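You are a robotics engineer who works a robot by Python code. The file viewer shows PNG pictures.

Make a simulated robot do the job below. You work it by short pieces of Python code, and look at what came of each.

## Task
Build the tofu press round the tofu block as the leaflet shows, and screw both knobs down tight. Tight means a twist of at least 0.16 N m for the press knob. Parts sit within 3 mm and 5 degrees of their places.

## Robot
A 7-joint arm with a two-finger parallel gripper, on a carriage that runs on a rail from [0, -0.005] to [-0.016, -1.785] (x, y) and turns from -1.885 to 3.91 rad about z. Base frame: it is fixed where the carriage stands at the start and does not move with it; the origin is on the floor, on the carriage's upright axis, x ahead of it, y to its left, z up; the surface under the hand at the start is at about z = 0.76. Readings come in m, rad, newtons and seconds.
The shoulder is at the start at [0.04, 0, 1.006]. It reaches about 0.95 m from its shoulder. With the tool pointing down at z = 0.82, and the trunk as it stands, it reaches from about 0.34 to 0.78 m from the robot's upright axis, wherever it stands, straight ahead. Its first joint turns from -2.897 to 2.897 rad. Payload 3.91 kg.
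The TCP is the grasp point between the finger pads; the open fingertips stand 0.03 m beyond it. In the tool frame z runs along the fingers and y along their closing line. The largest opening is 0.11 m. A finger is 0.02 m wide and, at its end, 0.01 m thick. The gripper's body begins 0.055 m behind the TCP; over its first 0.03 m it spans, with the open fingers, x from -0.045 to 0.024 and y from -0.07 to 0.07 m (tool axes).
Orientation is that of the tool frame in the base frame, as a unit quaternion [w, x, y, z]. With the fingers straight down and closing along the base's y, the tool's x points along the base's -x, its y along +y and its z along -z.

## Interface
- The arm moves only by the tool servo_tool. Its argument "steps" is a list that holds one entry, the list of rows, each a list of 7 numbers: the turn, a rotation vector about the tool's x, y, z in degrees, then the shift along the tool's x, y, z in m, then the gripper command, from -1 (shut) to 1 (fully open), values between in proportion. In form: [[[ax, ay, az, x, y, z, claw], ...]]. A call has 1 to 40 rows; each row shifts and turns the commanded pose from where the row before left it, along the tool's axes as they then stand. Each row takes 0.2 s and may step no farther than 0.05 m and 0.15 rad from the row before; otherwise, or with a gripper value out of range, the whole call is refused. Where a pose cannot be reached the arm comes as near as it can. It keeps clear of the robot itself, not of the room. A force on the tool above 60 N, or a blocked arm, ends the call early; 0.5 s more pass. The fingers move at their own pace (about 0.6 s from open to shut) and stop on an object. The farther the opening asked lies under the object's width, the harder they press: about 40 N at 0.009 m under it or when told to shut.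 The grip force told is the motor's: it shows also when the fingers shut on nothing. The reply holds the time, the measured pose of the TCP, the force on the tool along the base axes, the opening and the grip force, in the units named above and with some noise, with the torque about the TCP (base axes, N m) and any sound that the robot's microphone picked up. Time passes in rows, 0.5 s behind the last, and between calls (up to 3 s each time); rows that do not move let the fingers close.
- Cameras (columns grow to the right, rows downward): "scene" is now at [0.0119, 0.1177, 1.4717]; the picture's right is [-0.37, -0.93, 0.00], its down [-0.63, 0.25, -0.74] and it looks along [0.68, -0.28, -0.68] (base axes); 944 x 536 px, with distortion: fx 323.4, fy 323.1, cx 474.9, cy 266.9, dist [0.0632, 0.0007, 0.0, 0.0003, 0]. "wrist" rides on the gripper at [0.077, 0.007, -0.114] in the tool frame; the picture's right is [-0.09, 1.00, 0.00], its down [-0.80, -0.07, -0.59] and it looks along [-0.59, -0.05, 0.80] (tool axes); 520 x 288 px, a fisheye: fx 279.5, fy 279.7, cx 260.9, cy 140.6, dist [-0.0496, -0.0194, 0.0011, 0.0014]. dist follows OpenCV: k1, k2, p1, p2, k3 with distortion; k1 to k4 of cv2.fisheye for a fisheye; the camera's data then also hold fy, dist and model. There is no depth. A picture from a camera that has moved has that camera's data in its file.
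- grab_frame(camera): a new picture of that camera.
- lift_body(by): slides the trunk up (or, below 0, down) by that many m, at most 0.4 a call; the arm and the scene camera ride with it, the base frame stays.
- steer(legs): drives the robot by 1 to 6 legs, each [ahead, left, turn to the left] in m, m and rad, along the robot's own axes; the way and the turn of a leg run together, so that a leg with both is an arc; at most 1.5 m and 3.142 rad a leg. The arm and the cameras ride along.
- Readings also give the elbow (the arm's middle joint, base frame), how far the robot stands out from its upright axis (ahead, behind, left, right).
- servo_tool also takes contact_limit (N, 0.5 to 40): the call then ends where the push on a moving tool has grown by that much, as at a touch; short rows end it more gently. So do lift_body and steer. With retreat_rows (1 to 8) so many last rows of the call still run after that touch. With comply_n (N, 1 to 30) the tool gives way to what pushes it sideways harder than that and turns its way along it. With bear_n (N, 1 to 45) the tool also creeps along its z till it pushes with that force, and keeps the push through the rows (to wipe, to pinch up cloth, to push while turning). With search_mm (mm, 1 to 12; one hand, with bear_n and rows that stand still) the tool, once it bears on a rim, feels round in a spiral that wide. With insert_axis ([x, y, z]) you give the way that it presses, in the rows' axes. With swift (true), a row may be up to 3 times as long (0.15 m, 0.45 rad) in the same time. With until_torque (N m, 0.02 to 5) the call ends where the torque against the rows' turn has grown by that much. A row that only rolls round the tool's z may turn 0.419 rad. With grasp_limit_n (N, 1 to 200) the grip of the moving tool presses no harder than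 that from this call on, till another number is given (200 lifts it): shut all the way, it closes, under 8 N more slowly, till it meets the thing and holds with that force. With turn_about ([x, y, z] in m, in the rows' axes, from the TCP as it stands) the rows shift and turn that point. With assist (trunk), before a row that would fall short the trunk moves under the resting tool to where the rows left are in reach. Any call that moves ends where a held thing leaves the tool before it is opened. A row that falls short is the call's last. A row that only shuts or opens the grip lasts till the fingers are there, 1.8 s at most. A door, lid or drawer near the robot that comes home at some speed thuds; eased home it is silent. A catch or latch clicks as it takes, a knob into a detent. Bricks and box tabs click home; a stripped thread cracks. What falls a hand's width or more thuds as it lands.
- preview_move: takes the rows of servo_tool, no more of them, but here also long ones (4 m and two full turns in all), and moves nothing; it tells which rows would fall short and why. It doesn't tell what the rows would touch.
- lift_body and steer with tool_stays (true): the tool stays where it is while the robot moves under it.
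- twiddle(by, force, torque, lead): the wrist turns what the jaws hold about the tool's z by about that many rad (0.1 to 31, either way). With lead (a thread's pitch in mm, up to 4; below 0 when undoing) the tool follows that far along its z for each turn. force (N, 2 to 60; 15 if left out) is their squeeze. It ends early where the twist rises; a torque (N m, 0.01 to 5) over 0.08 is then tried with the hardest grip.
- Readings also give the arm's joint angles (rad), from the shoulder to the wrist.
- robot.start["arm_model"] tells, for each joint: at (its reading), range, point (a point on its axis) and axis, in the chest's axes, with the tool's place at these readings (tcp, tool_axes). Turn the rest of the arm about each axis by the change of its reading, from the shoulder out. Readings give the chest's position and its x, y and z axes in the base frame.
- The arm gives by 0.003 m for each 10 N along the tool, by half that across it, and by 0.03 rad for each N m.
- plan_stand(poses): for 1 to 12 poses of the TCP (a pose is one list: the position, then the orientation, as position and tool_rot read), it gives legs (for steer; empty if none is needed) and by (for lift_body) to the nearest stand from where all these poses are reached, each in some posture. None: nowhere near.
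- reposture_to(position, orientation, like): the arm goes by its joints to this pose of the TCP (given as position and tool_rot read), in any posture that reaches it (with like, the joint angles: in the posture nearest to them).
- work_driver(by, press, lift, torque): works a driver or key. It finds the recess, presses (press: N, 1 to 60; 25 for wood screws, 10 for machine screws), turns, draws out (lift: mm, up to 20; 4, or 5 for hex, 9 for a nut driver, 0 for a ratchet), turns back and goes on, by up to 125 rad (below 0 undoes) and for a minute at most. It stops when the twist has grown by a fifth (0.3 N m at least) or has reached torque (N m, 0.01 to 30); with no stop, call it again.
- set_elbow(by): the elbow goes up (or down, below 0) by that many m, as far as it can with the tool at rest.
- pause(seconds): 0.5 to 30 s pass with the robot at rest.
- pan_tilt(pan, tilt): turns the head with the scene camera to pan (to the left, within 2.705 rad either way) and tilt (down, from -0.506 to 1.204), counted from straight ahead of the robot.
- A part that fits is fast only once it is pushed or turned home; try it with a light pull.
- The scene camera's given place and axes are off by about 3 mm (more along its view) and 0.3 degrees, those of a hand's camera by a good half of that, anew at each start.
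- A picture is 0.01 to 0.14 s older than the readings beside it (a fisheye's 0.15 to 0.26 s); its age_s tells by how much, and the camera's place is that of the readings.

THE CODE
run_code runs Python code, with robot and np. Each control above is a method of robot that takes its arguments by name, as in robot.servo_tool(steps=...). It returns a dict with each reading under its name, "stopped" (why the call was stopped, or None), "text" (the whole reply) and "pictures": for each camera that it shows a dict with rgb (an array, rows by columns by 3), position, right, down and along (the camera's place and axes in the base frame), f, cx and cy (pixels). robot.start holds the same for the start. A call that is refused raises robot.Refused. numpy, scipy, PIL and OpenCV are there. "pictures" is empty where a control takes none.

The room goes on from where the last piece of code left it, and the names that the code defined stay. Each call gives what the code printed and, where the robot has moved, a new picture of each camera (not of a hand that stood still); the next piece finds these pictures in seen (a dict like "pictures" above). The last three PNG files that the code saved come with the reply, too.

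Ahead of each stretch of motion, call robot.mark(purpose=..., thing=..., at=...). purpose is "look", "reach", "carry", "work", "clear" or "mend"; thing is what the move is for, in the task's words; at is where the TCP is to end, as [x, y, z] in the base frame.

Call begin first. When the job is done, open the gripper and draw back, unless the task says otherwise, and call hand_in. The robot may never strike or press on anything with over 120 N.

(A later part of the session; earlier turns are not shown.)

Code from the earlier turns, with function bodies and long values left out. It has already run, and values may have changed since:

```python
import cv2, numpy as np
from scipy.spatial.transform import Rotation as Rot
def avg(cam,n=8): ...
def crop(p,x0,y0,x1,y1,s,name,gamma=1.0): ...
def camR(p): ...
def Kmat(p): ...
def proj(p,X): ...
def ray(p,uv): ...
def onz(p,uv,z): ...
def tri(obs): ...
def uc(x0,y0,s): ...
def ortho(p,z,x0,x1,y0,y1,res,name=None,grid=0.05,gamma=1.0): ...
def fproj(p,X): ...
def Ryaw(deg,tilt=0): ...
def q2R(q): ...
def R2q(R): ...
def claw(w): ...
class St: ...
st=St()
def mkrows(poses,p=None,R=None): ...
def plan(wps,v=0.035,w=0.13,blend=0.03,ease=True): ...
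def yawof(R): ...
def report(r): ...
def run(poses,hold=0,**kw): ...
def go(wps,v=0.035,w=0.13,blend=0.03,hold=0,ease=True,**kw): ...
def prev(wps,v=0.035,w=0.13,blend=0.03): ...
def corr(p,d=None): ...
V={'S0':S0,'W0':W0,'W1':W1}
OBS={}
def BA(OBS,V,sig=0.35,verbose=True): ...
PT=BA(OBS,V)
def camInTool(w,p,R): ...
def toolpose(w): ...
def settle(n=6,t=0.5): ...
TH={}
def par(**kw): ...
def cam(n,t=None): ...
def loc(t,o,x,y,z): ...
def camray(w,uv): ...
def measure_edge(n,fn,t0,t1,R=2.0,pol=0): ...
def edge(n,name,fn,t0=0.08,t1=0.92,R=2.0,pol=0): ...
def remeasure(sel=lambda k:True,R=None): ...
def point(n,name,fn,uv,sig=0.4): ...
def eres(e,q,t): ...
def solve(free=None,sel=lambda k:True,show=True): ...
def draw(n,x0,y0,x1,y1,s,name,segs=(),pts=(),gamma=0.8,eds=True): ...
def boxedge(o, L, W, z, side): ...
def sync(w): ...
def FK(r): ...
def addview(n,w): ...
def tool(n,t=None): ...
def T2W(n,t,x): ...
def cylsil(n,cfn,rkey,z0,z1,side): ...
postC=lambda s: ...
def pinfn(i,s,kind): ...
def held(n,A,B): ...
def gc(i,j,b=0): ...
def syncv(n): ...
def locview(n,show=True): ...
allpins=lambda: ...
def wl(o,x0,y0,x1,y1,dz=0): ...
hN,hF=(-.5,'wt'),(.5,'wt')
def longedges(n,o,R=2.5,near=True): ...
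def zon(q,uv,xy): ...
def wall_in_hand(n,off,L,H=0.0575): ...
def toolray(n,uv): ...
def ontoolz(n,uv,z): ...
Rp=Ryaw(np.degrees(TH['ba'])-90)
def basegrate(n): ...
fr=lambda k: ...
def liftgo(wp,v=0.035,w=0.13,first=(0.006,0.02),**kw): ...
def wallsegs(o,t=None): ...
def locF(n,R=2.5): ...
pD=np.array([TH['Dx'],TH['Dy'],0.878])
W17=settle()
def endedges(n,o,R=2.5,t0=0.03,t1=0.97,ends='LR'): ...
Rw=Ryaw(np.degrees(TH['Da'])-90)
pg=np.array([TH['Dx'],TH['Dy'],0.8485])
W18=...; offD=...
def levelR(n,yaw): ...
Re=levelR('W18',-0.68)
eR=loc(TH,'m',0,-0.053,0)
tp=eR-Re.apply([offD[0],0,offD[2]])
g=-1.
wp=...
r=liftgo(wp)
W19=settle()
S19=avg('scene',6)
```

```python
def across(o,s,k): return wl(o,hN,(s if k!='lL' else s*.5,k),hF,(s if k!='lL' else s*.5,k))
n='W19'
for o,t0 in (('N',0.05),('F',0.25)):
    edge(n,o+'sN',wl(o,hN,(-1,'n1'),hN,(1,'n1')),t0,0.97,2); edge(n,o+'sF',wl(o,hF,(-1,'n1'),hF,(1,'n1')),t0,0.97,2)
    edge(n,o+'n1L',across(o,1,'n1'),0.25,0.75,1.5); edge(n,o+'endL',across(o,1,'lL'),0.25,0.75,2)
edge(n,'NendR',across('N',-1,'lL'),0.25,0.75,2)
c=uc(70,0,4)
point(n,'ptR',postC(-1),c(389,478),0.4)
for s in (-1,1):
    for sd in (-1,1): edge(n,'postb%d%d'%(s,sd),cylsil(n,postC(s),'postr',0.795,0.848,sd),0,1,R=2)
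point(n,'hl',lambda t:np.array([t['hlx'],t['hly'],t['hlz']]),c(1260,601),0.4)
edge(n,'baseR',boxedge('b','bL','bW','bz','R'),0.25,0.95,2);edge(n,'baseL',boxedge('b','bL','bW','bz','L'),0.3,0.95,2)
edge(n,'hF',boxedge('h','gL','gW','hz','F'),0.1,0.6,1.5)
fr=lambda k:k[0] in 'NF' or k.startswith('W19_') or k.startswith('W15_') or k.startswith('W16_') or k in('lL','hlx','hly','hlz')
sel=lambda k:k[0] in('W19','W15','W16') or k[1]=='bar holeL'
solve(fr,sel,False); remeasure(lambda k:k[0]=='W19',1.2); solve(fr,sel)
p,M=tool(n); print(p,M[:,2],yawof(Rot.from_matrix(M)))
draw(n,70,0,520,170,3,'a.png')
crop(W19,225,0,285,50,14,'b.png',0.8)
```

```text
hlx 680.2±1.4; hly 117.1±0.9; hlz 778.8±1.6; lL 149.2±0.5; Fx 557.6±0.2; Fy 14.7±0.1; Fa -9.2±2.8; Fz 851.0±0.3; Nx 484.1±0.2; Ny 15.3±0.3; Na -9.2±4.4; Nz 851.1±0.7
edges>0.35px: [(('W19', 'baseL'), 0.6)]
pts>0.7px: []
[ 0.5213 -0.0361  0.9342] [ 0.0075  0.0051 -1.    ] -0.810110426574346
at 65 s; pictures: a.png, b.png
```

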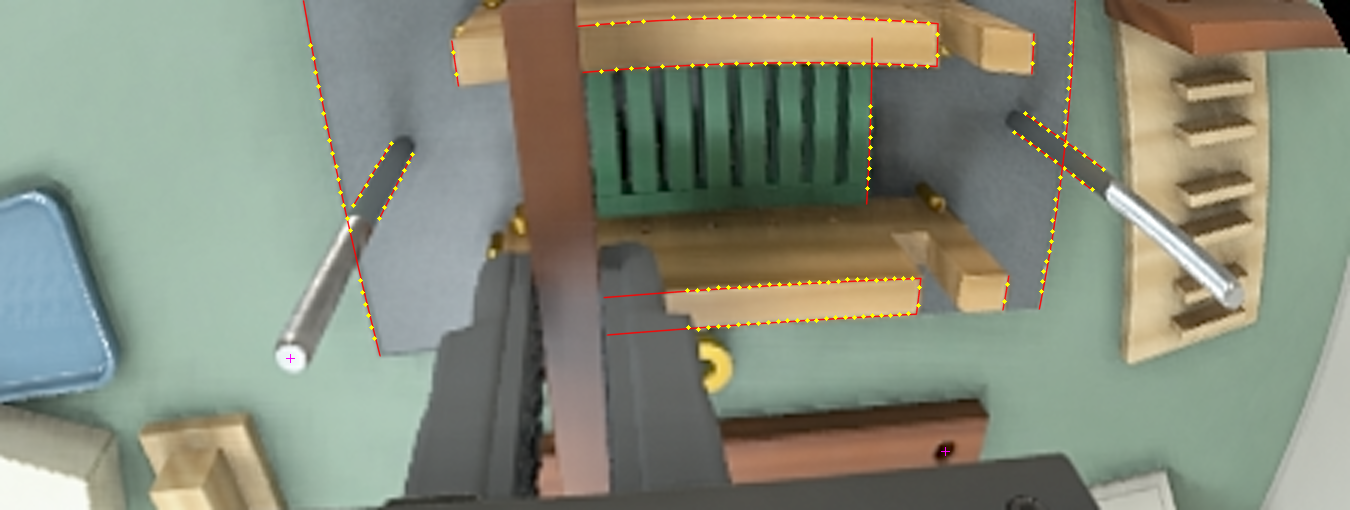

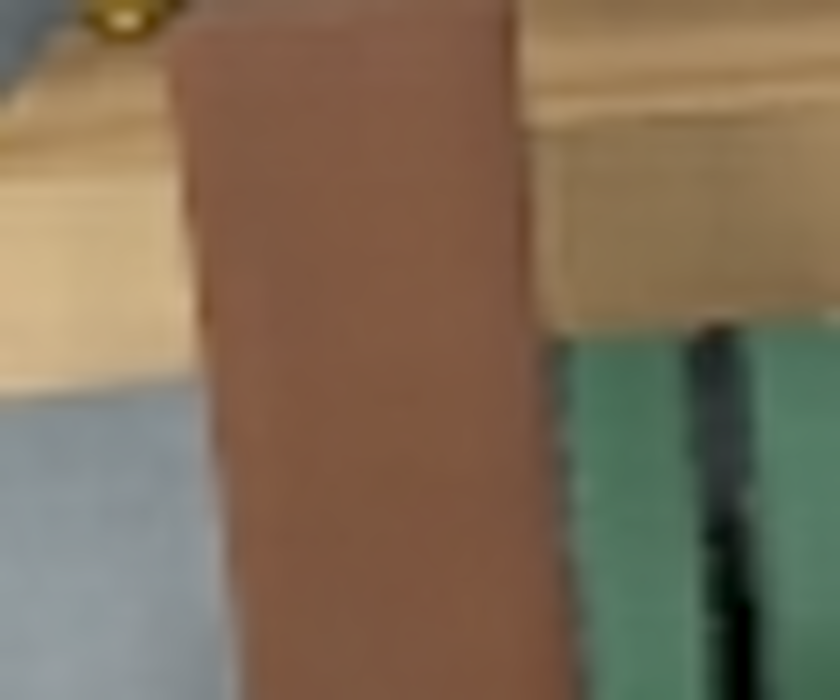

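```python
syncv('W19')
TH['mx']=(TH['Fx']+TH['Nx'])/2;TH['my']=(TH['Fy']+TH['Ny'])/2;TH['ma']=-0.0088
Re=levelR('W18',np.degrees(TH['ma']))
eR=loc(TH,'m',0,-0.053,0); tp=(eR-Re.apply([offD[0],0,offD[2]]))[:2]; print(tp)
ps=[(np.r_[tp,z],Re,-1.) for z in list(np.arange(0.930,0.874,-0.005))+[0.872,0.870,0.8685,0.867,0.8655]]
r=run(ps,contact_limit=8)
W20=settle(); addview('W20',W20)
def locmould(n,R=3,tN=0.1,tF=0.35,side=1):
    for o,t0 in (('N',tN),('F',tF)):
        if t0 is None: continue
        a_,b_=(t0,0.97) if side>0 else (0.03,1-t0)
        edge(n,o+'sN',wl(o,hN,(-1,'n1'),hN,(1,'n1')),a_,b_,R); edge(n,o+'sF',wl(o,hF,(-1,'n1'),hF,(1,'n1')),a_,b_,R)
        edge(n,o+'end',across(o,side,'lL'),0.25,0.75,R)
    for s in (-1,1):
        for sd in (-1,1): edge(n,'postb%d%d'%(s,sd),cylsil(n,postC(s),'postr',0.795,0.845,sd),0,1,R=R)
locmould('W20',tF=None); locview('W20',False); remeasure(lambda k:k[0]=='W20',1.5); locview('W20')
print('wall top',T2W('W20',TH,[offD[0],0,offD[2]]))
draw('W20',70,0,520,170,3,'a.png')
S20=avg('scene',6); crop(S20,385,265,495,375,9,'b.png',0.8)
```

```text
[ 0.5214 -0.038 ]
t 68.8 pos [0.5208, -0.0383, 0.8707] err mm [-0.6 -0.3  5.2] rot err deg [-0.11 -0.03 -0.18] F [0.7, 0.6, 0.8] T [0.01, 0.01, 0.04] w 0.0107 gf 39.8 stopped stopped in row 17: the force on the tool changed by as much as was asked; the commanded pose now lies on the row's line, as far along as the tool got
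    ['joint angles: [0.075, 0.503, -0.005, 1.923, 0.005, 0.709, -0.072]', "joints allow a turn about the tool's z of: [4.014, -3.84]", 'chest position: [0.0003, -0.0001, 1.0068]', 'stops so far: 1, the hardest at 106 N', "stopped in row 17: the force on the tool changed by as much as was asked; the commanded pose now lies on the row's line, as far along as the tool got"]
settled [ 0.5204 -0.0397  0.8707] yaw -0.63 err mm [-0.4 -1.4  0. ] rot err [0.16 0.05 0.06] F [0.13, 0.6, 0.1] w 0.0107 gf 40.1
W20 tool [ 0.5215 -0.0388  0.8708] yaw -0.62 z axis [ 0.0074  0.001  -1.    ] corr mm [1.0528 0.9091 0.103 ]

edges>0.35px: []
pts>0.7px: []
W20 tool [ 0.5215 -0.0388  0.8709] yaw -0.62 z axis [ 0.0074  0.001  -1.    ] corr mm [1.0476 0.909  0.1429]
wall top [ 0.5204 -0.0387  0.8519]
at 69 s; pictures: scene, wrist, a.png, b.png
```

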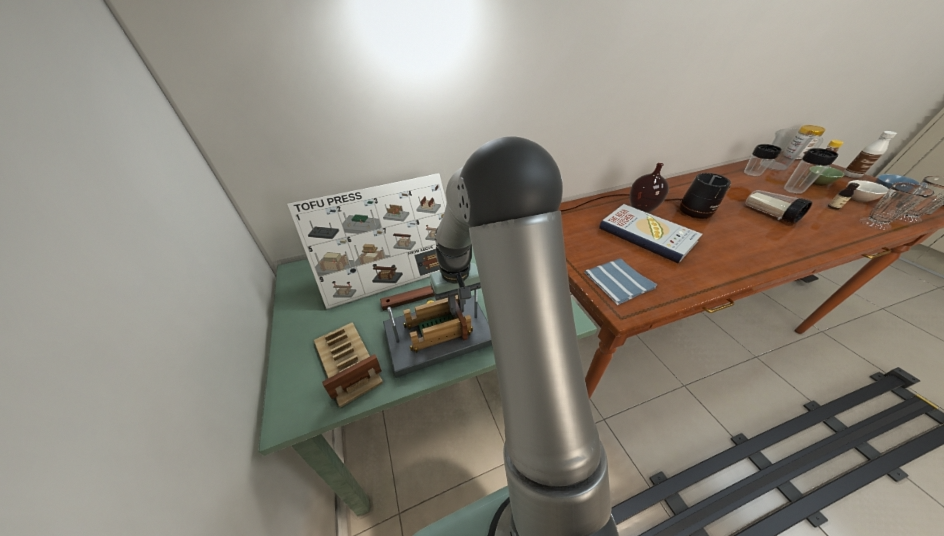

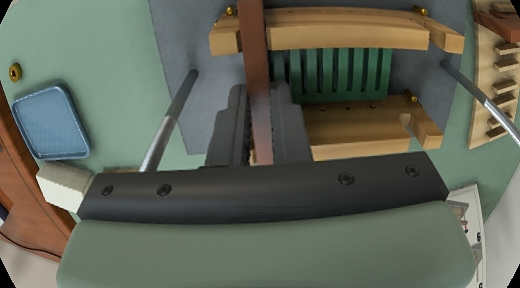

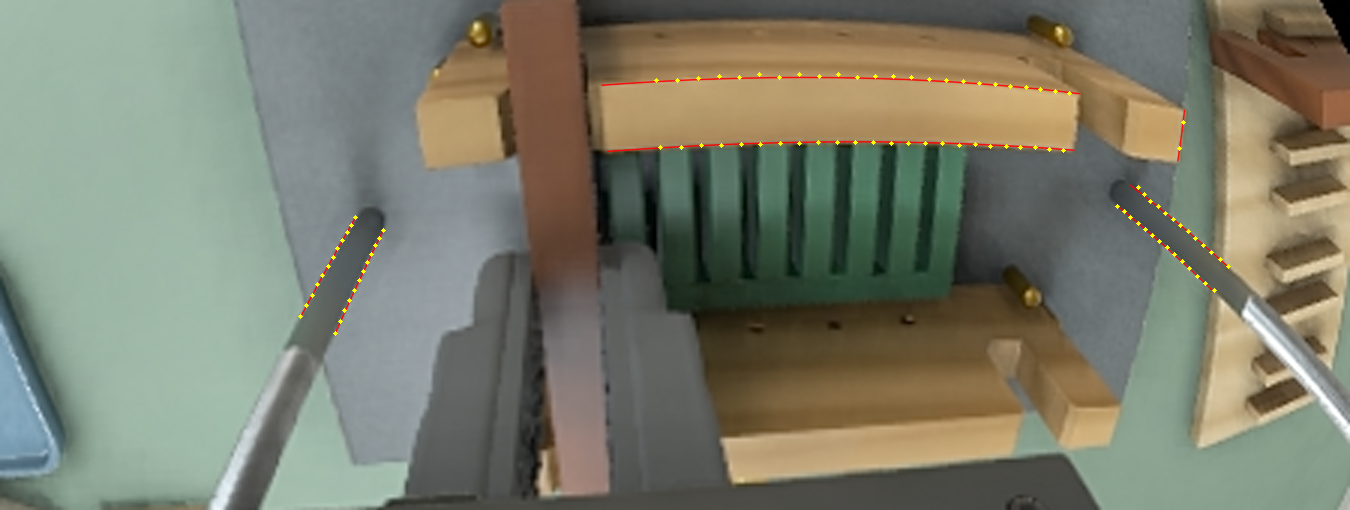

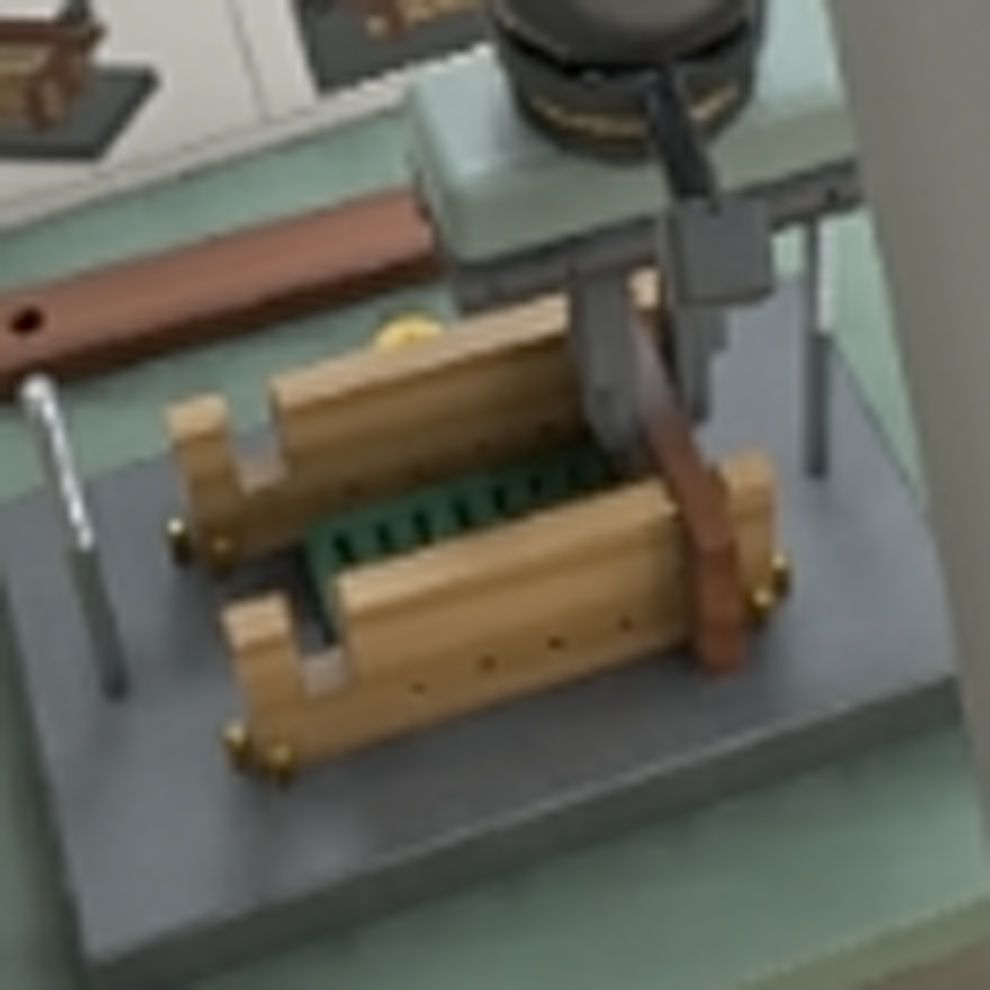

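```python
syncv('W20')
robot.mark(purpose='clear',thing='end wall',at=[0.5215,-0.0388,0.93])
g=claw(0.030); r=run([(st.p.copy(),st.R,g)])
pC=np.array([TH['Cx'],TH['Cy'],0.878]); Rw=Ryaw(np.degrees(TH['Ca'])-90); g=claw(0.034)
robot.mark(purpose='reach',thing='end wall',at=[pC[0],pC[1],0.8485])
wp=[(np.r_[st.p[:2],0.93],Re,st.g),([0.512,0.01,0.975],Ryaw(-16),g),([0.468,0.20,0.975],Ryaw(-70),g),(pC+[0,0,0.05],Rw,g),(pC,Rw,g)]
r=go(wp,v=0.035)
W21=settle(); addview('W21',W21)
endedges('W21','C',t1=0.93,ends='R',R=4); locview('W21',False); remeasure(lambda k:k[0]=='W21',1.5); locview('W21')
draw('W21',110,0,490,170,4,'a.png')
```

```text
t 69.8 pos [0.5208, -0.0383, 0.8707] err mm [-0.7  0.5 -0.2] rot err deg [-0.17 -0.04 -0.06] F [0.1, 0.8, 0.8] T [-0.03, -0.02, -0.02] w 0.0297 gf 0.0 stopped None
    ['mean force: [0.09, 0.39, 0.04]', 'joint angles: [0.075, 0.503, -0.005, 1.923, 0.005, 0.709, -0.072]', "joints allow a turn about the tool's z of: [4.014, -3.84]", 'chest position: [0.0003, -0.0001, 1.0068]', 'stops so far: 1, the hardest at 106 N']
t 73.5 pos [0.4609, 0.2308, 0.8748] err mm [-1.7  0.6 -3.2] rot err deg [-0.09  0.07  0.29] F [-1.0, 0.8, 0.4] T [0.02, 0.02, 0.0] w 0.0337 gf 0.1 stopped None
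    ['joint angles: [-0.576, 0.492, -0.091, 1.925, 0.063, 0.73, 1.792]', "joints allow a turn about the tool's z of: [2.094, -5.76]", 'chest position: [0.0003, -0.0001, 1.0069]', 'stops so far: 1, the hardest at 106 N']
settled [0.4613 0.2295 0.8768] yaw -76.98 err mm [-1.3 -0.7 -1.2] rot err [-0.09  0.04  0.23] F [-0.13, -0.13, 0.37] w 0.0337 gf 0.1
W21 tool [0.4616 0.2296 0.8765] yaw -76.97 z axis [-0.0006 -0.0015 -1.    ] corr mm [ 0.3163  0.1513 -0.3476]

edges>0.35px: []
pts>0.7px: []
W21 tool [0.4616 0.2297 0.8765] yaw -76.98 z axis [-0.0006 -0.0015 -1.    ] corr mm [ 0.3753  0.1942 -0.3086]
at 74 s; pictures: scene, wrist, a.png
```

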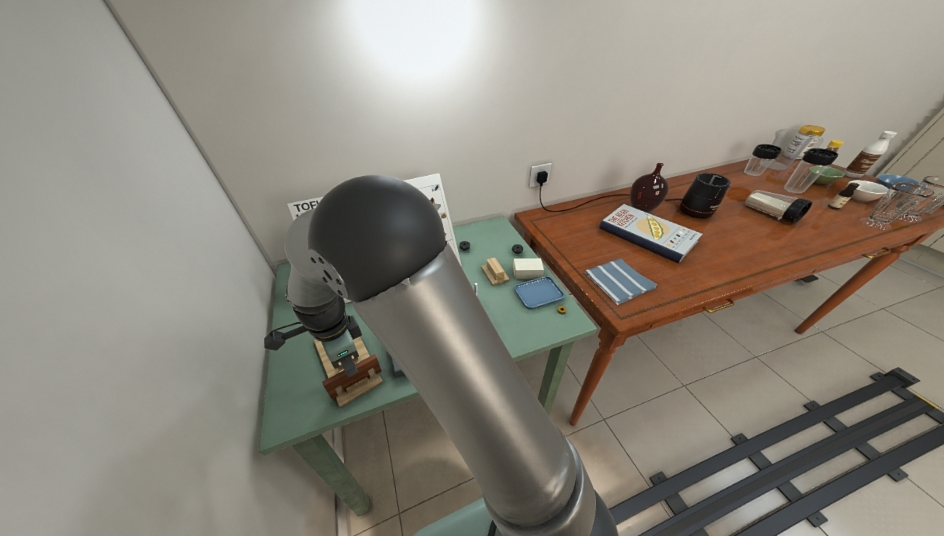

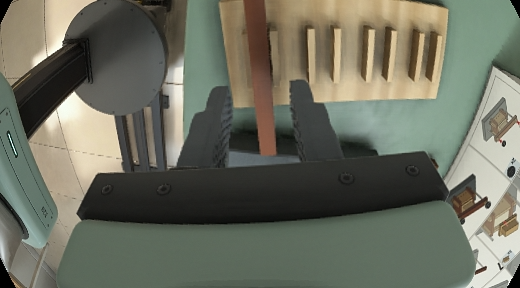

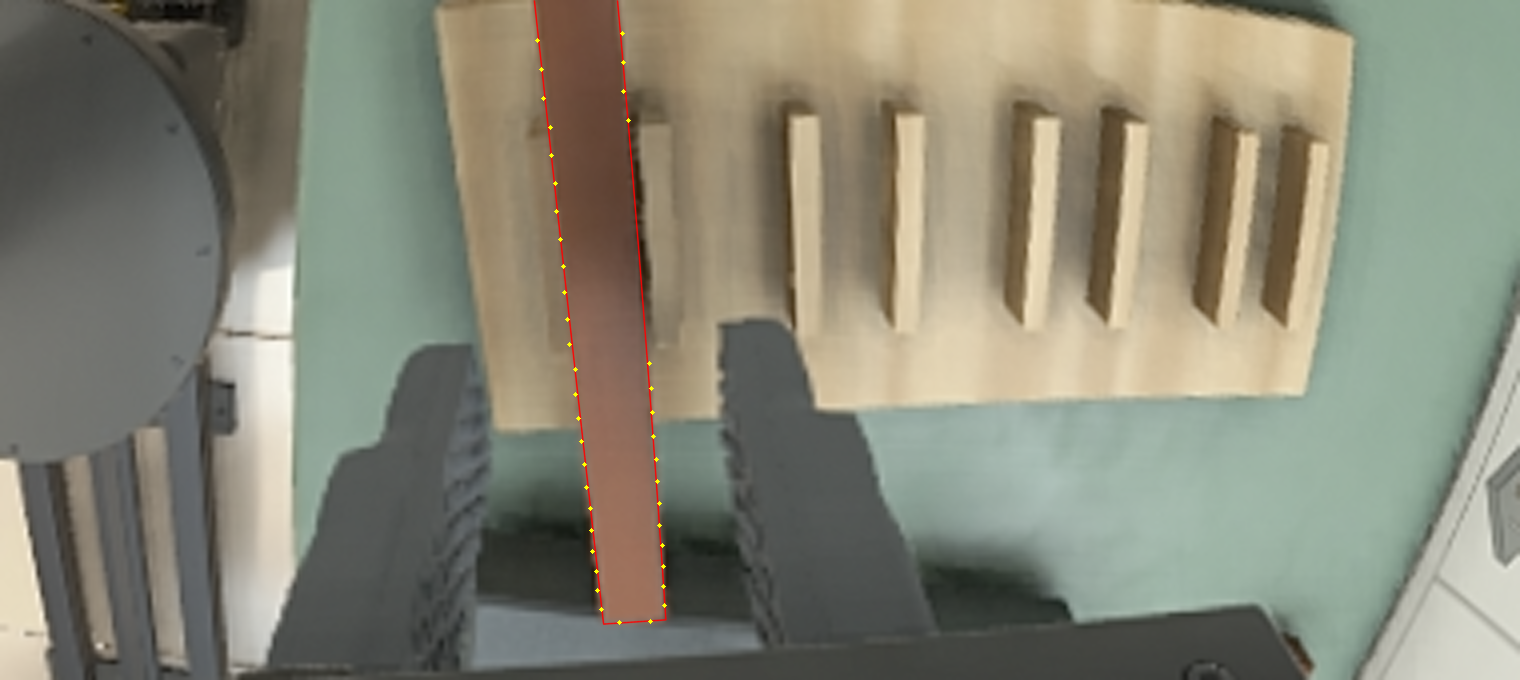

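```python
syncv('W21')
pg=np.array([TH['Cx'],TH['Cy'],0.8485])
r=go([(pg+[0,0,0.014],Rw,st.g),(pg,Rw,claw(0.028))],v=0.012,contact_limit=6)
if not r['stopped']:
    r=run([(pg,Rw,-1.0)])
    W22=settle(); addview('W22',W22)
    crop(W22,225,0,285,50,14,'a.png',0.8)
    for w in (W18,W19,W22): print(np.round(w['rgb'][0:12,246:254].mean((1,2)),0))
    print([np.round(ontoolz('W22',[250,v],0.0194)[0,0]*1e3-57.65,1) for v in range(8)], tool('W22')[1][:,2])
```

```text
t 75.8 pos [0.4629, 0.2298, 0.8482] err mm [ 0.3 -0.4 -0.3] rot err deg [-0.09  0.07 -0.28] F [0.0, -0.1, 0.1] T [0.01, 0.01, -0.02] w 0.0279 gf 0.0 stopped None
    ['joint angles: [-0.571, 0.546, -0.089, 1.929, 0.073, 0.672, 1.791]', "joints allow a turn about the tool's z of: [2.094, -5.76]", 'chest position: [0.0003, -0.0001, 1.0069]', 'stops so far: 1, the hardest at 106 N']
t 76.2 pos [0.4629, 0.2299, 0.8481] err mm [ 0.3 -0.3 -0.4] rot err deg [-0.09  0.07 -0.28] F [0.5, 0.3, -0.1] T [0.02, 0.02, 0.01] w 0.0109 gf 40.2 stopped None
    ['mean force: [0.17, 0.27, -0.32]', 'joint angles: [-0.571, 0.546, -0.089, 1.929, 0.073, 0.672, 1.791]', "joints allow a turn about the tool's z of: [2.094, -5.76]", 'chest position: [0.0003, -0.0001, 1.0068]', 'stops so far: 1, the hardest at 106 N']
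settled [0.4627 0.2299 0.8485] yaw -77.47 err mm [ 0.2 -0.3  0. ] rot err [-0.1   0.03 -0.26] F [-0.33, -0.01, -0.2] w 0.0109 gf 40.2
[69. 52. 53. 54. 55. 55. 55. 55. 56. 56. 56. 55.]
[83. 80. 77. 78. 77. 78. 76. 76. 76. 76. 76. 76.]
[64. 48. 51. 51. 51. 52. 52. 52. 52. 52. 53. 53.]
[np.float64(1.4), np.float64(0.8), np.float64(0.3), np.float64(-0.2), np.float64(-0.7), np.float64(-1.2), np.float64(-1.7), np.float64(-2.2)] [-0.0004 -0.0017 -1.    ]
at 77 s; pictures: scene, wrist, a.png
```

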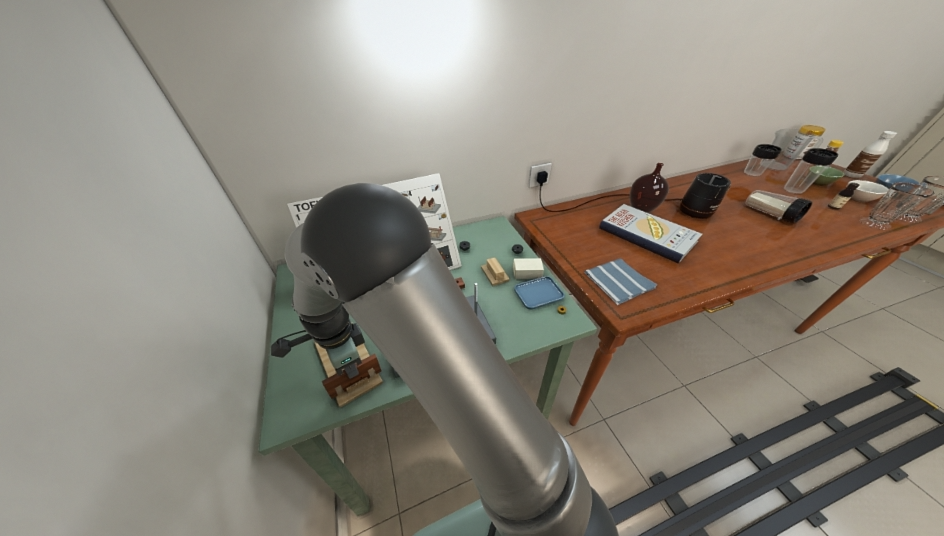

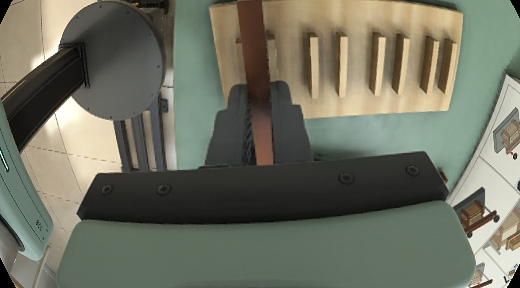

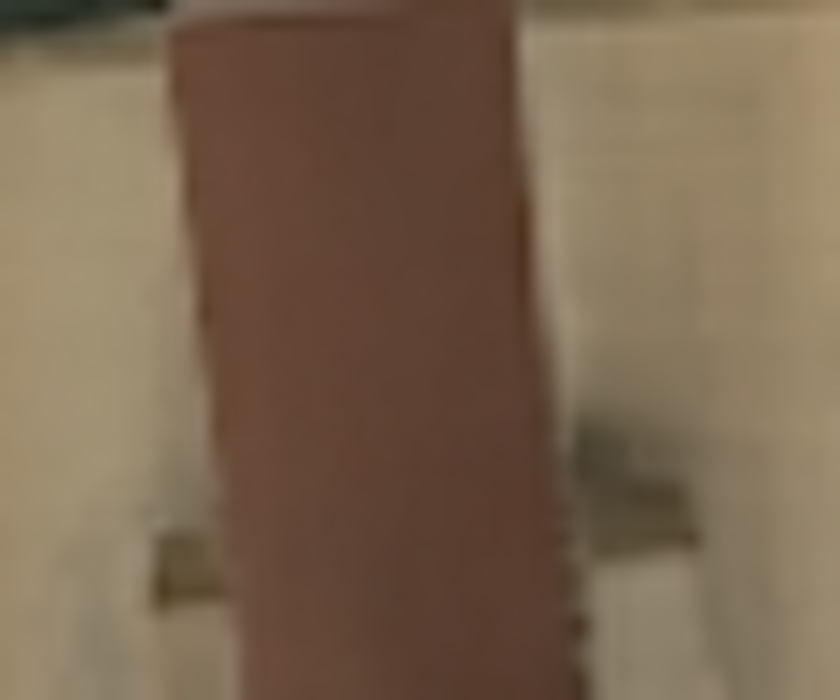

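```python
st.p=pg.copy(); st.R=V['W22']['tR']
offC=np.array([0.0009,0,0.0194])
Re=levelR('W22',np.degrees(TH['ma']))
eLp=loc(TH,'m',0,0.0533,0); tp=eLp-Re.apply(offC); tp[2]=0.936; print(tp)
robot.mark(purpose='carry',thing='end wall',at=[tp[0],tp[1],0.870])
g=-1.
wp=[(st.p+[0,0,0.10],Ryaw(-74),g),([0.472,0.20,1.015],Ryaw(-50),g),([0.515,0.085,1.015],Ryaw(-8),g),([tp[0],tp[1],0.985],Re,g),(tp,Re,g)]
r=liftgo(wp)
W23=settle(); addview('W23',W23)
par(Rx=0.5204,Ry=-0.0386,Ra=(np.pi/2-0.0105,0.02),Rz=0.851)
draw('W23',30,0,420,170,4,'a.png',pts=allpins(),segs=wallsegs('F')+wallsegs('N')+wallsegs('R'))
```

```text
[0.5222 0.0683 0.936 ]
t 80.4 pos [0.5222, 0.0666, 0.936] err mm [ 0.  -1.7  0. ] rot err deg [ 0.11 -0.14  0.05] F [0.2, 0.0, -0.1] T [-0.03, -0.04, -0.01] w 0.0109 gf 39.7 stopped None
    ['joint angles: [-0.133, 0.407, 0.007, 1.854, -0.002, 0.878, 0.148]', "joints allow a turn about the tool's z of: [3.665, -4.014]", 'chest position: [0.0003, -0.0001, 1.0069]', 'stops so far: 1, the hardest at 106 N']
settled [0.5248 0.0678 0.9369] yaw -0.47 err mm [ 2.6 -0.4  0.9] rot err [ 0.09 -0.11  0.03] F [0.03, -0.1, -0.74] w 0.0109 gf 40.1
at 81 s; pictures: scene, wrist, a.png
```

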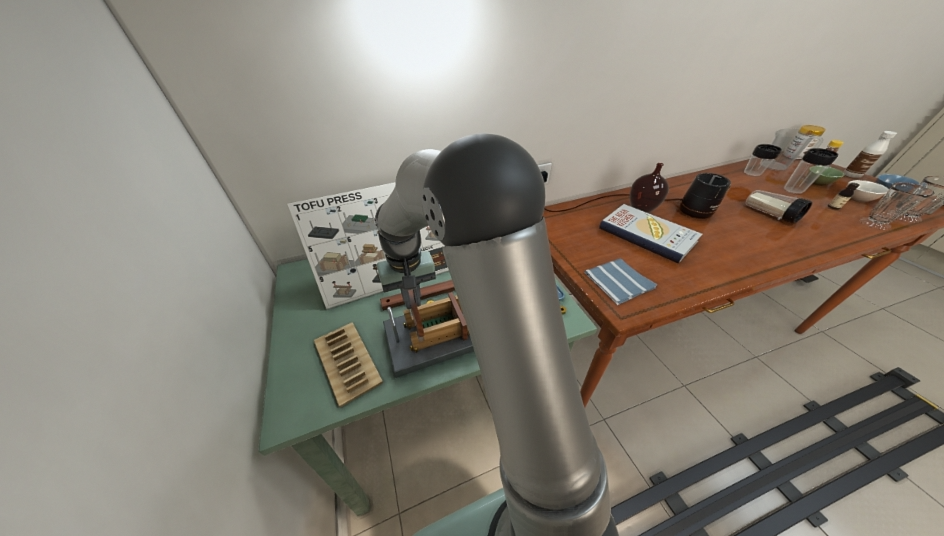

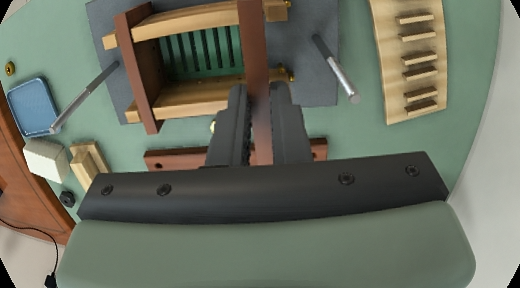

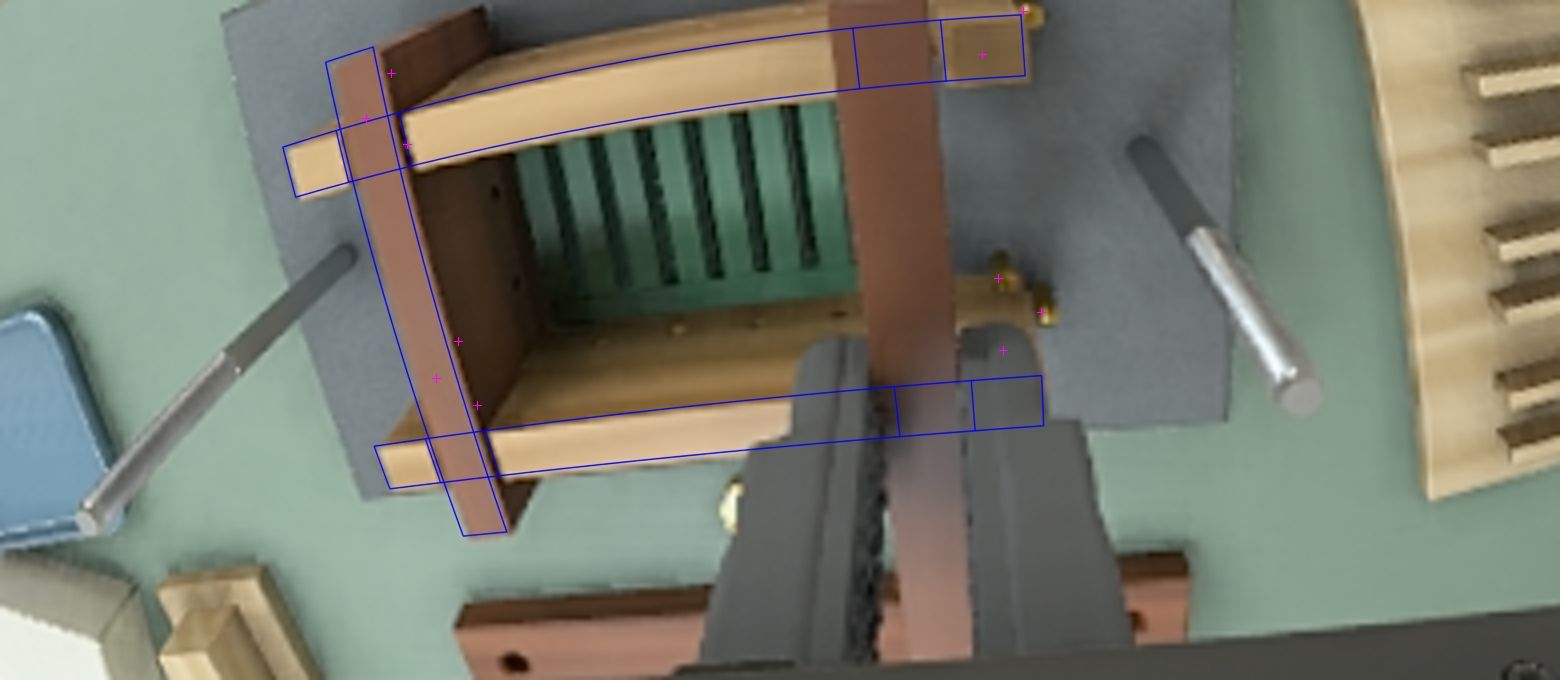

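```python
n='W23'; c=uc(30,0,4)
point(n,'ptR',postC(-1),c(88,524),0.5);point(n,'ptL',postC(1),c(1301,397),0.4)
point(n,'hr',lambda t:np.array([t['hrx'],t['hry'],t['hrz']]),c(514,663),0.4)
locview(n,False)
locmould(n,R=2,tN=0.1,tF=0.4,side=-1); edge(n,'NendL',across('N',1,'lL'),0.25,0.75,2)
edge(n,'baseR',boxedge('b','bL','bW','bz','R'),0.05,0.5,2);edge(n,'baseL',boxedge('b','bL','bW','bz','L'),0.3,0.95,2)
locview(n,False); remeasure(lambda k:k[0]==n,1.3); endedges(n,'R',R=2); 
solve(lambda k:k[0] in 'RFN' and k[1] in 'xya' or k.startswith(n+'_') or k=='Rz',lambda k:k[0] in(n,'W19'))
p,M=tool(n); print(p,M[:,2],yawof(Rot.from_matrix(M)))
draw(n,30,0,420,170,4,'a.png')
```

```text
W23 tool [0.5239 0.0669 0.9367] yaw -0.50 z axis [ 0.0032  0.0014 -1.    ] corr mm [-0.9151 -0.939  -0.1556]
W23 tool [0.5238 0.0668 0.9369] yaw -0.57 z axis [ 0.003  0.001 -1.   ] corr mm [-1.072  -1.0703  0.0863]
Fx 557.5±0.1; Fy 14.7±0.2; Fa -10.2±4.8; Nx 484.0±0.1; Ny 15.2±0.1; Na -10.5±3.4; Rx 519.9±0.3; Ry -38.1±0.4; Ra 1559.6±4.4; Rz 851.7±0.7
edges>0.35px: [(('W19', 'baseL'), 0.6), (('W23', 'Fend'), 0.35), (('W23', 'baseR'), -0.36)]
pts>0.7px: []
[0.5237 0.0667 0.9368] [ 0.0029  0.0008 -1.    ] -0.5666149631542673
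at 81 s; pictures: a.png
```

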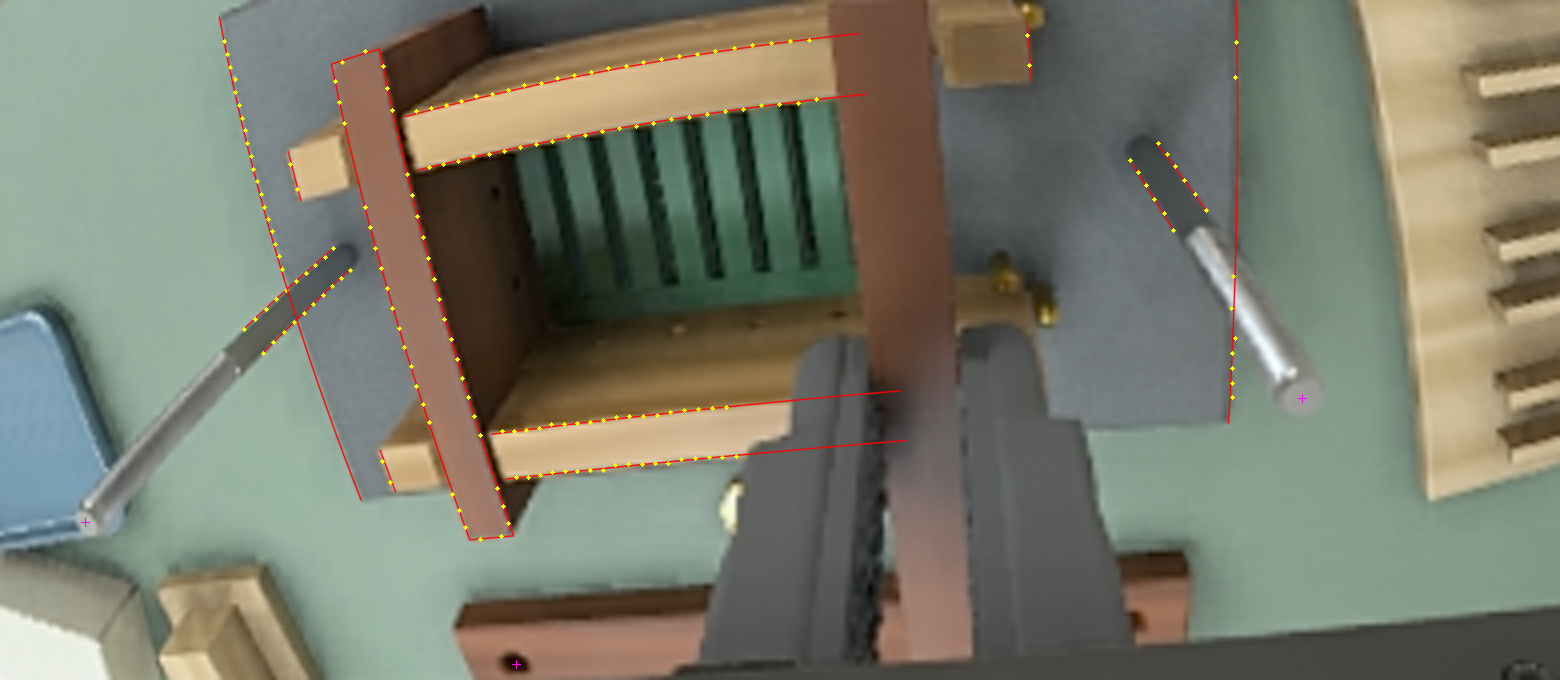

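```python
syncv('W23')
TH['mx']=(TH['Fx']+TH['Nx'])/2;TH['my']=(TH['Fy']+TH['Ny'])/2;TH['ma']=-0.0095
Re=levelR('W22',np.degrees(TH['ma']))
eLp=loc(TH,'m',0,0.0532,0); tp=(eLp-Re.apply(offC))[:2]; print(tp)
ps=[(np.r_[tp,z],Re,-1.) for z in list(np.arange(0.932,0.874,-0.005))+[0.874,0.872,0.8705,0.869,0.8675,0.866]]
r=run(ps,contact_limit=8)
W24=settle(); addview('W24',W24)
locmould('W24',tF=None,side=-1); locview('W24',False); remeasure(lambda k:k[0]=='W24',1.5); locview('W24')
print('wall top',T2W('W24',TH,offC))
draw('W24',30,0,420,170,4,'a.png')
S24=avg('scene',6); crop(S24,385,265,495,375,9,'b.png',0.8)
```

```text
[0.5221 0.0681]
t 85.0 pos [0.5208, 0.0695, 0.8703] err mm [-1.3  1.4  4.3] rot err deg [ 0.11 -0.03  0.09] F [1.4, 0.0, 1.0] T [0.0, -0.02, 0.03] w 0.0109 gf 40.0 stopped stopped in row 18: the force on the tool changed by as much as was asked; the commanded pose now lies on the row's line, as far along as the tool got
    ['joint angles: [-0.138, 0.511, 0.007, 1.908, -0.003, 0.721, 0.157]', "joints allow a turn about the tool's z of: [3.665, -4.014]", 'chest position: [0.0003, -0.0001, 1.0068]', 'stops so far: 1, the hardest at 106 N', "stopped in row 18: the force on the tool changed by as much as was asked; the commanded pose now lies on the row's line, as far along as the tool got"]
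settled [0.5223 0.0706 0.8705] yaw -0.49 err mm [1.5 1.1 0.2] rot err [ 0.05 -0.01 -0.03] F [0.72, -0.39, 0.52] w 0.0109 gf 40.3
W24 tool [0.5219 0.0692 0.8715] yaw -0.54 z axis [ 0.002   0.0023 -1.    ] corr mm [-0.3952 -1.4258  0.9151]

edges>0.35px: [(('W24', 'NsN'), -0.37)]
pts>0.7px: []
W24 tool [0.5219 0.0692 0.8715] yaw -0.53 z axis [ 0.0021  0.0023 -1.    ] corr mm [-0.4044 -1.4259  0.9043]
wall top [0.521  0.0692 0.8521]
at 85 s; pictures: scene, wrist, a.png, b.png
```

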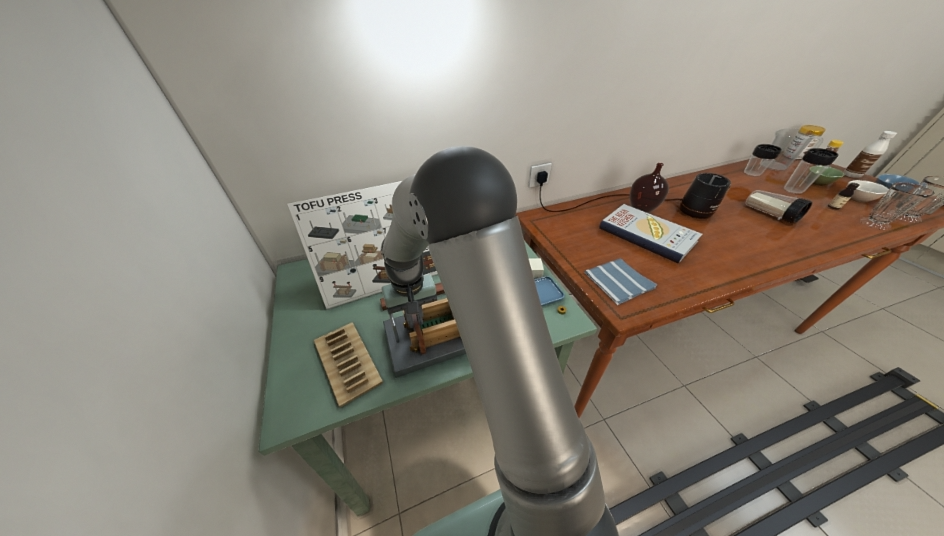

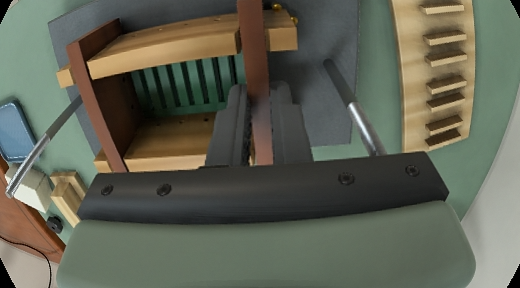

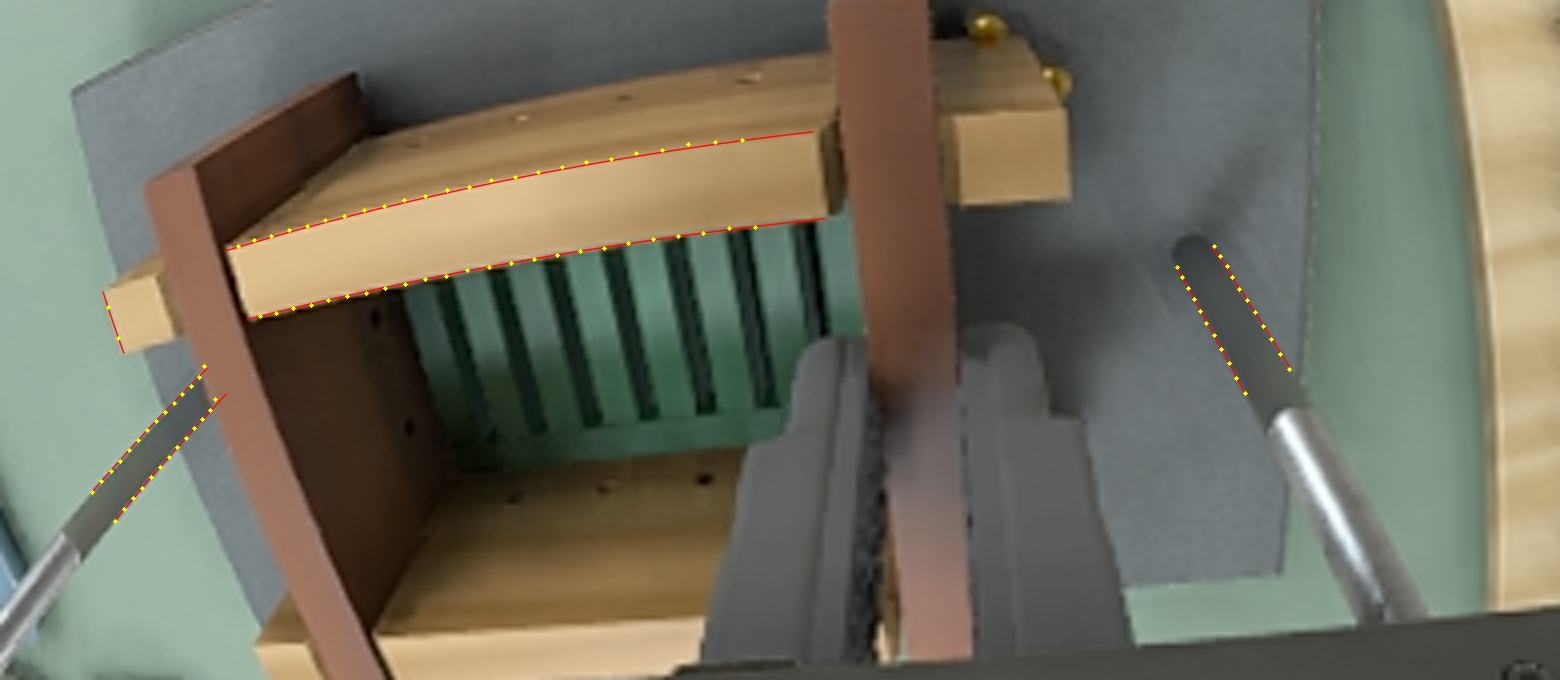

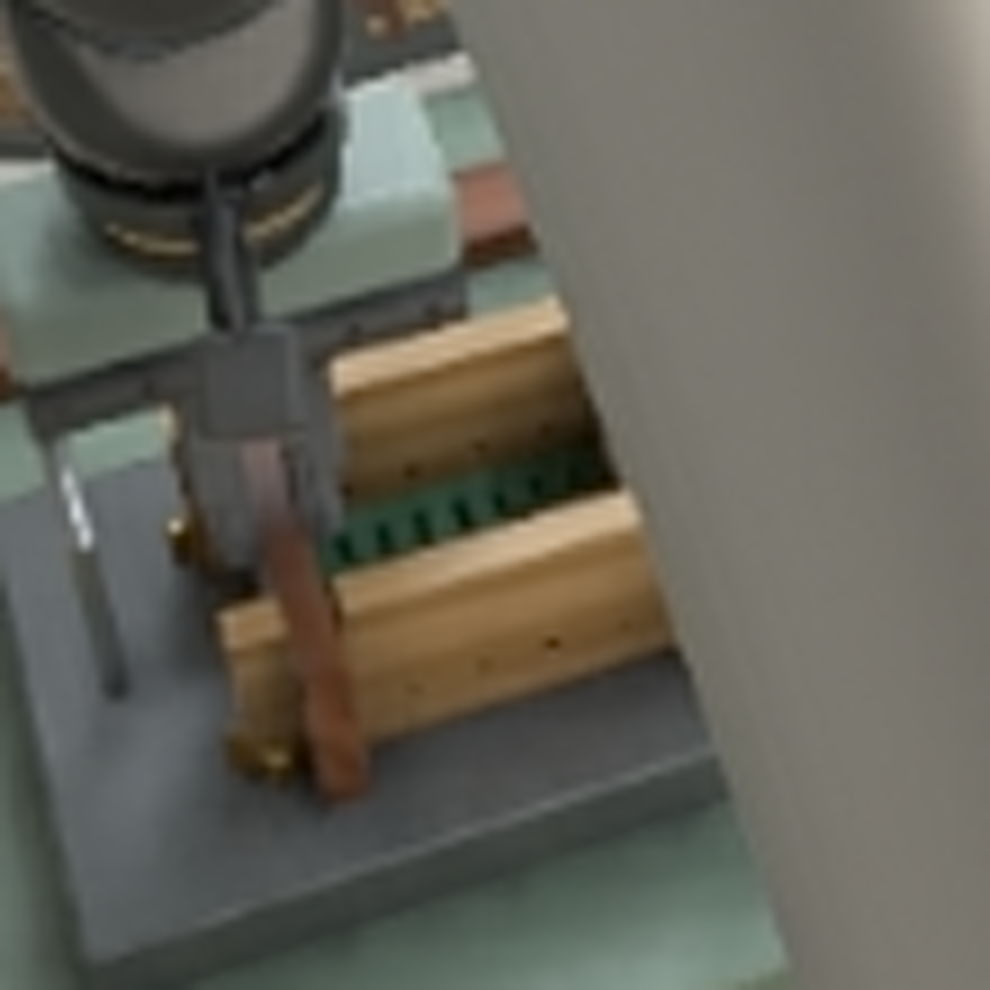

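```python
syncv('W24'); par(Lx=0.521,Ly=0.069,La=(np.pi/2-0.0095,0.02),Lz=0.851)
for k in ('tofu FL','tofu FR','tofu NL','tofu NR','lid topFL','lid topNR','lid topNL','lid plateNR'): PT[k]=tri([(cam(v),uv) for v,uv in OBS[k].items()])[0]; print(k,PT[k])
tc=np.mean([PT['tofu '+k] for k in('FL','FR','NL','NR')],0); d=PT['tofu FL']+PT['tofu NL']-PT['tofu FR']-PT['tofu NR']; ty=np.degrees(np.arctan2(d[1],d[0]))-90; print(tc,ty,np.linalg.norm(d)/2)
robot.mark(purpose='clear',thing='end wall',at=[0.522,0.069,0.93])
g=claw(0.030); r=run([(st.p.copy(),st.R,g)])
Rt=Ryaw(ty); pt=np.r_[tc[:2],0.862]
robot.mark(purpose='reach',thing='tofu block',at=[tc[0],tc[1],0.818])
wp=[(np.r_[st.p[:2],0.93],Re,g),([0.54,0.02,0.972],Ryaw(-3),claw(0.05)),([0.60,-0.17,0.972],Ryaw(-12),1),(pt+[-0.004,0.012,0.06],Rt,1),(pt,Rt,1)]
prev(wp)
r=go(wp,v=0.035)
W25=settle(); addview('W25',W25)
crop(W25,130,0,470,170,4,'a.png',1.2)
S25=avg('scene',6); crop(S25,385,275,505,375,9,'b.png',0.8)
```

```text
tofu FL [ 0.6908 -0.2897  0.7992]
tofu FR [ 0.6579 -0.3702  0.8007]
tofu NL [ 0.6394 -0.2706  0.7998]
tofu NR [ 0.6095 -0.3509  0.8003]
lid topFL [ 0.7168 -0.2057  0.8023]
lid topNR [ 0.6474 -0.2347  0.799 ]
lid topNL [ 0.6462 -0.2067  0.8024]
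lid plateNR [ 0.6348 -0.2491  0.7721]
[ 0.6494 -0.3204  0.8   ] -21.360550260526566 0.08634292982304648
t 86.0 pos [0.5204, 0.0707, 0.8698] err mm [-1.5  1.5 -1.7] rot err deg [-0.02  0.    0.07] F [-0.3, 0.2, 0.1] T [0.0, -0.01, 0.01] w 0.0298 gf 0.1 stopped None
    ['mean force: [0.07, 0.04, 0.2]', 'joint angles: [-0.14, 0.51, 0.007, 1.911, -0.003, 0.719, 0.157]', "joints allow a turn about the tool's z of: [3.665, -4.014]", 'chest position: [0.0003, -0.0001, 1.0068]', 'stops so far: 1, the hardest at 106 N']
every row is in reach
t 89.8 pos [0.6497, -0.319, 0.8591] err mm [ 0.3  1.4 -2.9] rot err deg [0.29 0.3  0.38] F [-0.9, 0.9, 0.1] T [0.02, 0.02, -0.03] w 0.11 gf 0.0 stopped None
    ['joint angles: [0.424, 1.028, -0.129, 0.953, 0.12, 1.175, -0.171]', "joints allow a turn about the tool's z of: [3.491, -3.142]", 'chest position: [0.0003, -0.0001, 1.0069]', 'stops so far: 1, the hardest at 106 N']
settled [ 0.6496 -0.3187  0.861 ] yaw -21.02 err mm [ 0.2  1.6 -1. ] rot err [0.06 0.28 0.34] F [0.02, 0.05, 0.11] w 0.11 gf 0.0
at 90 s; pictures: scene, wrist, a.png, b.png
```

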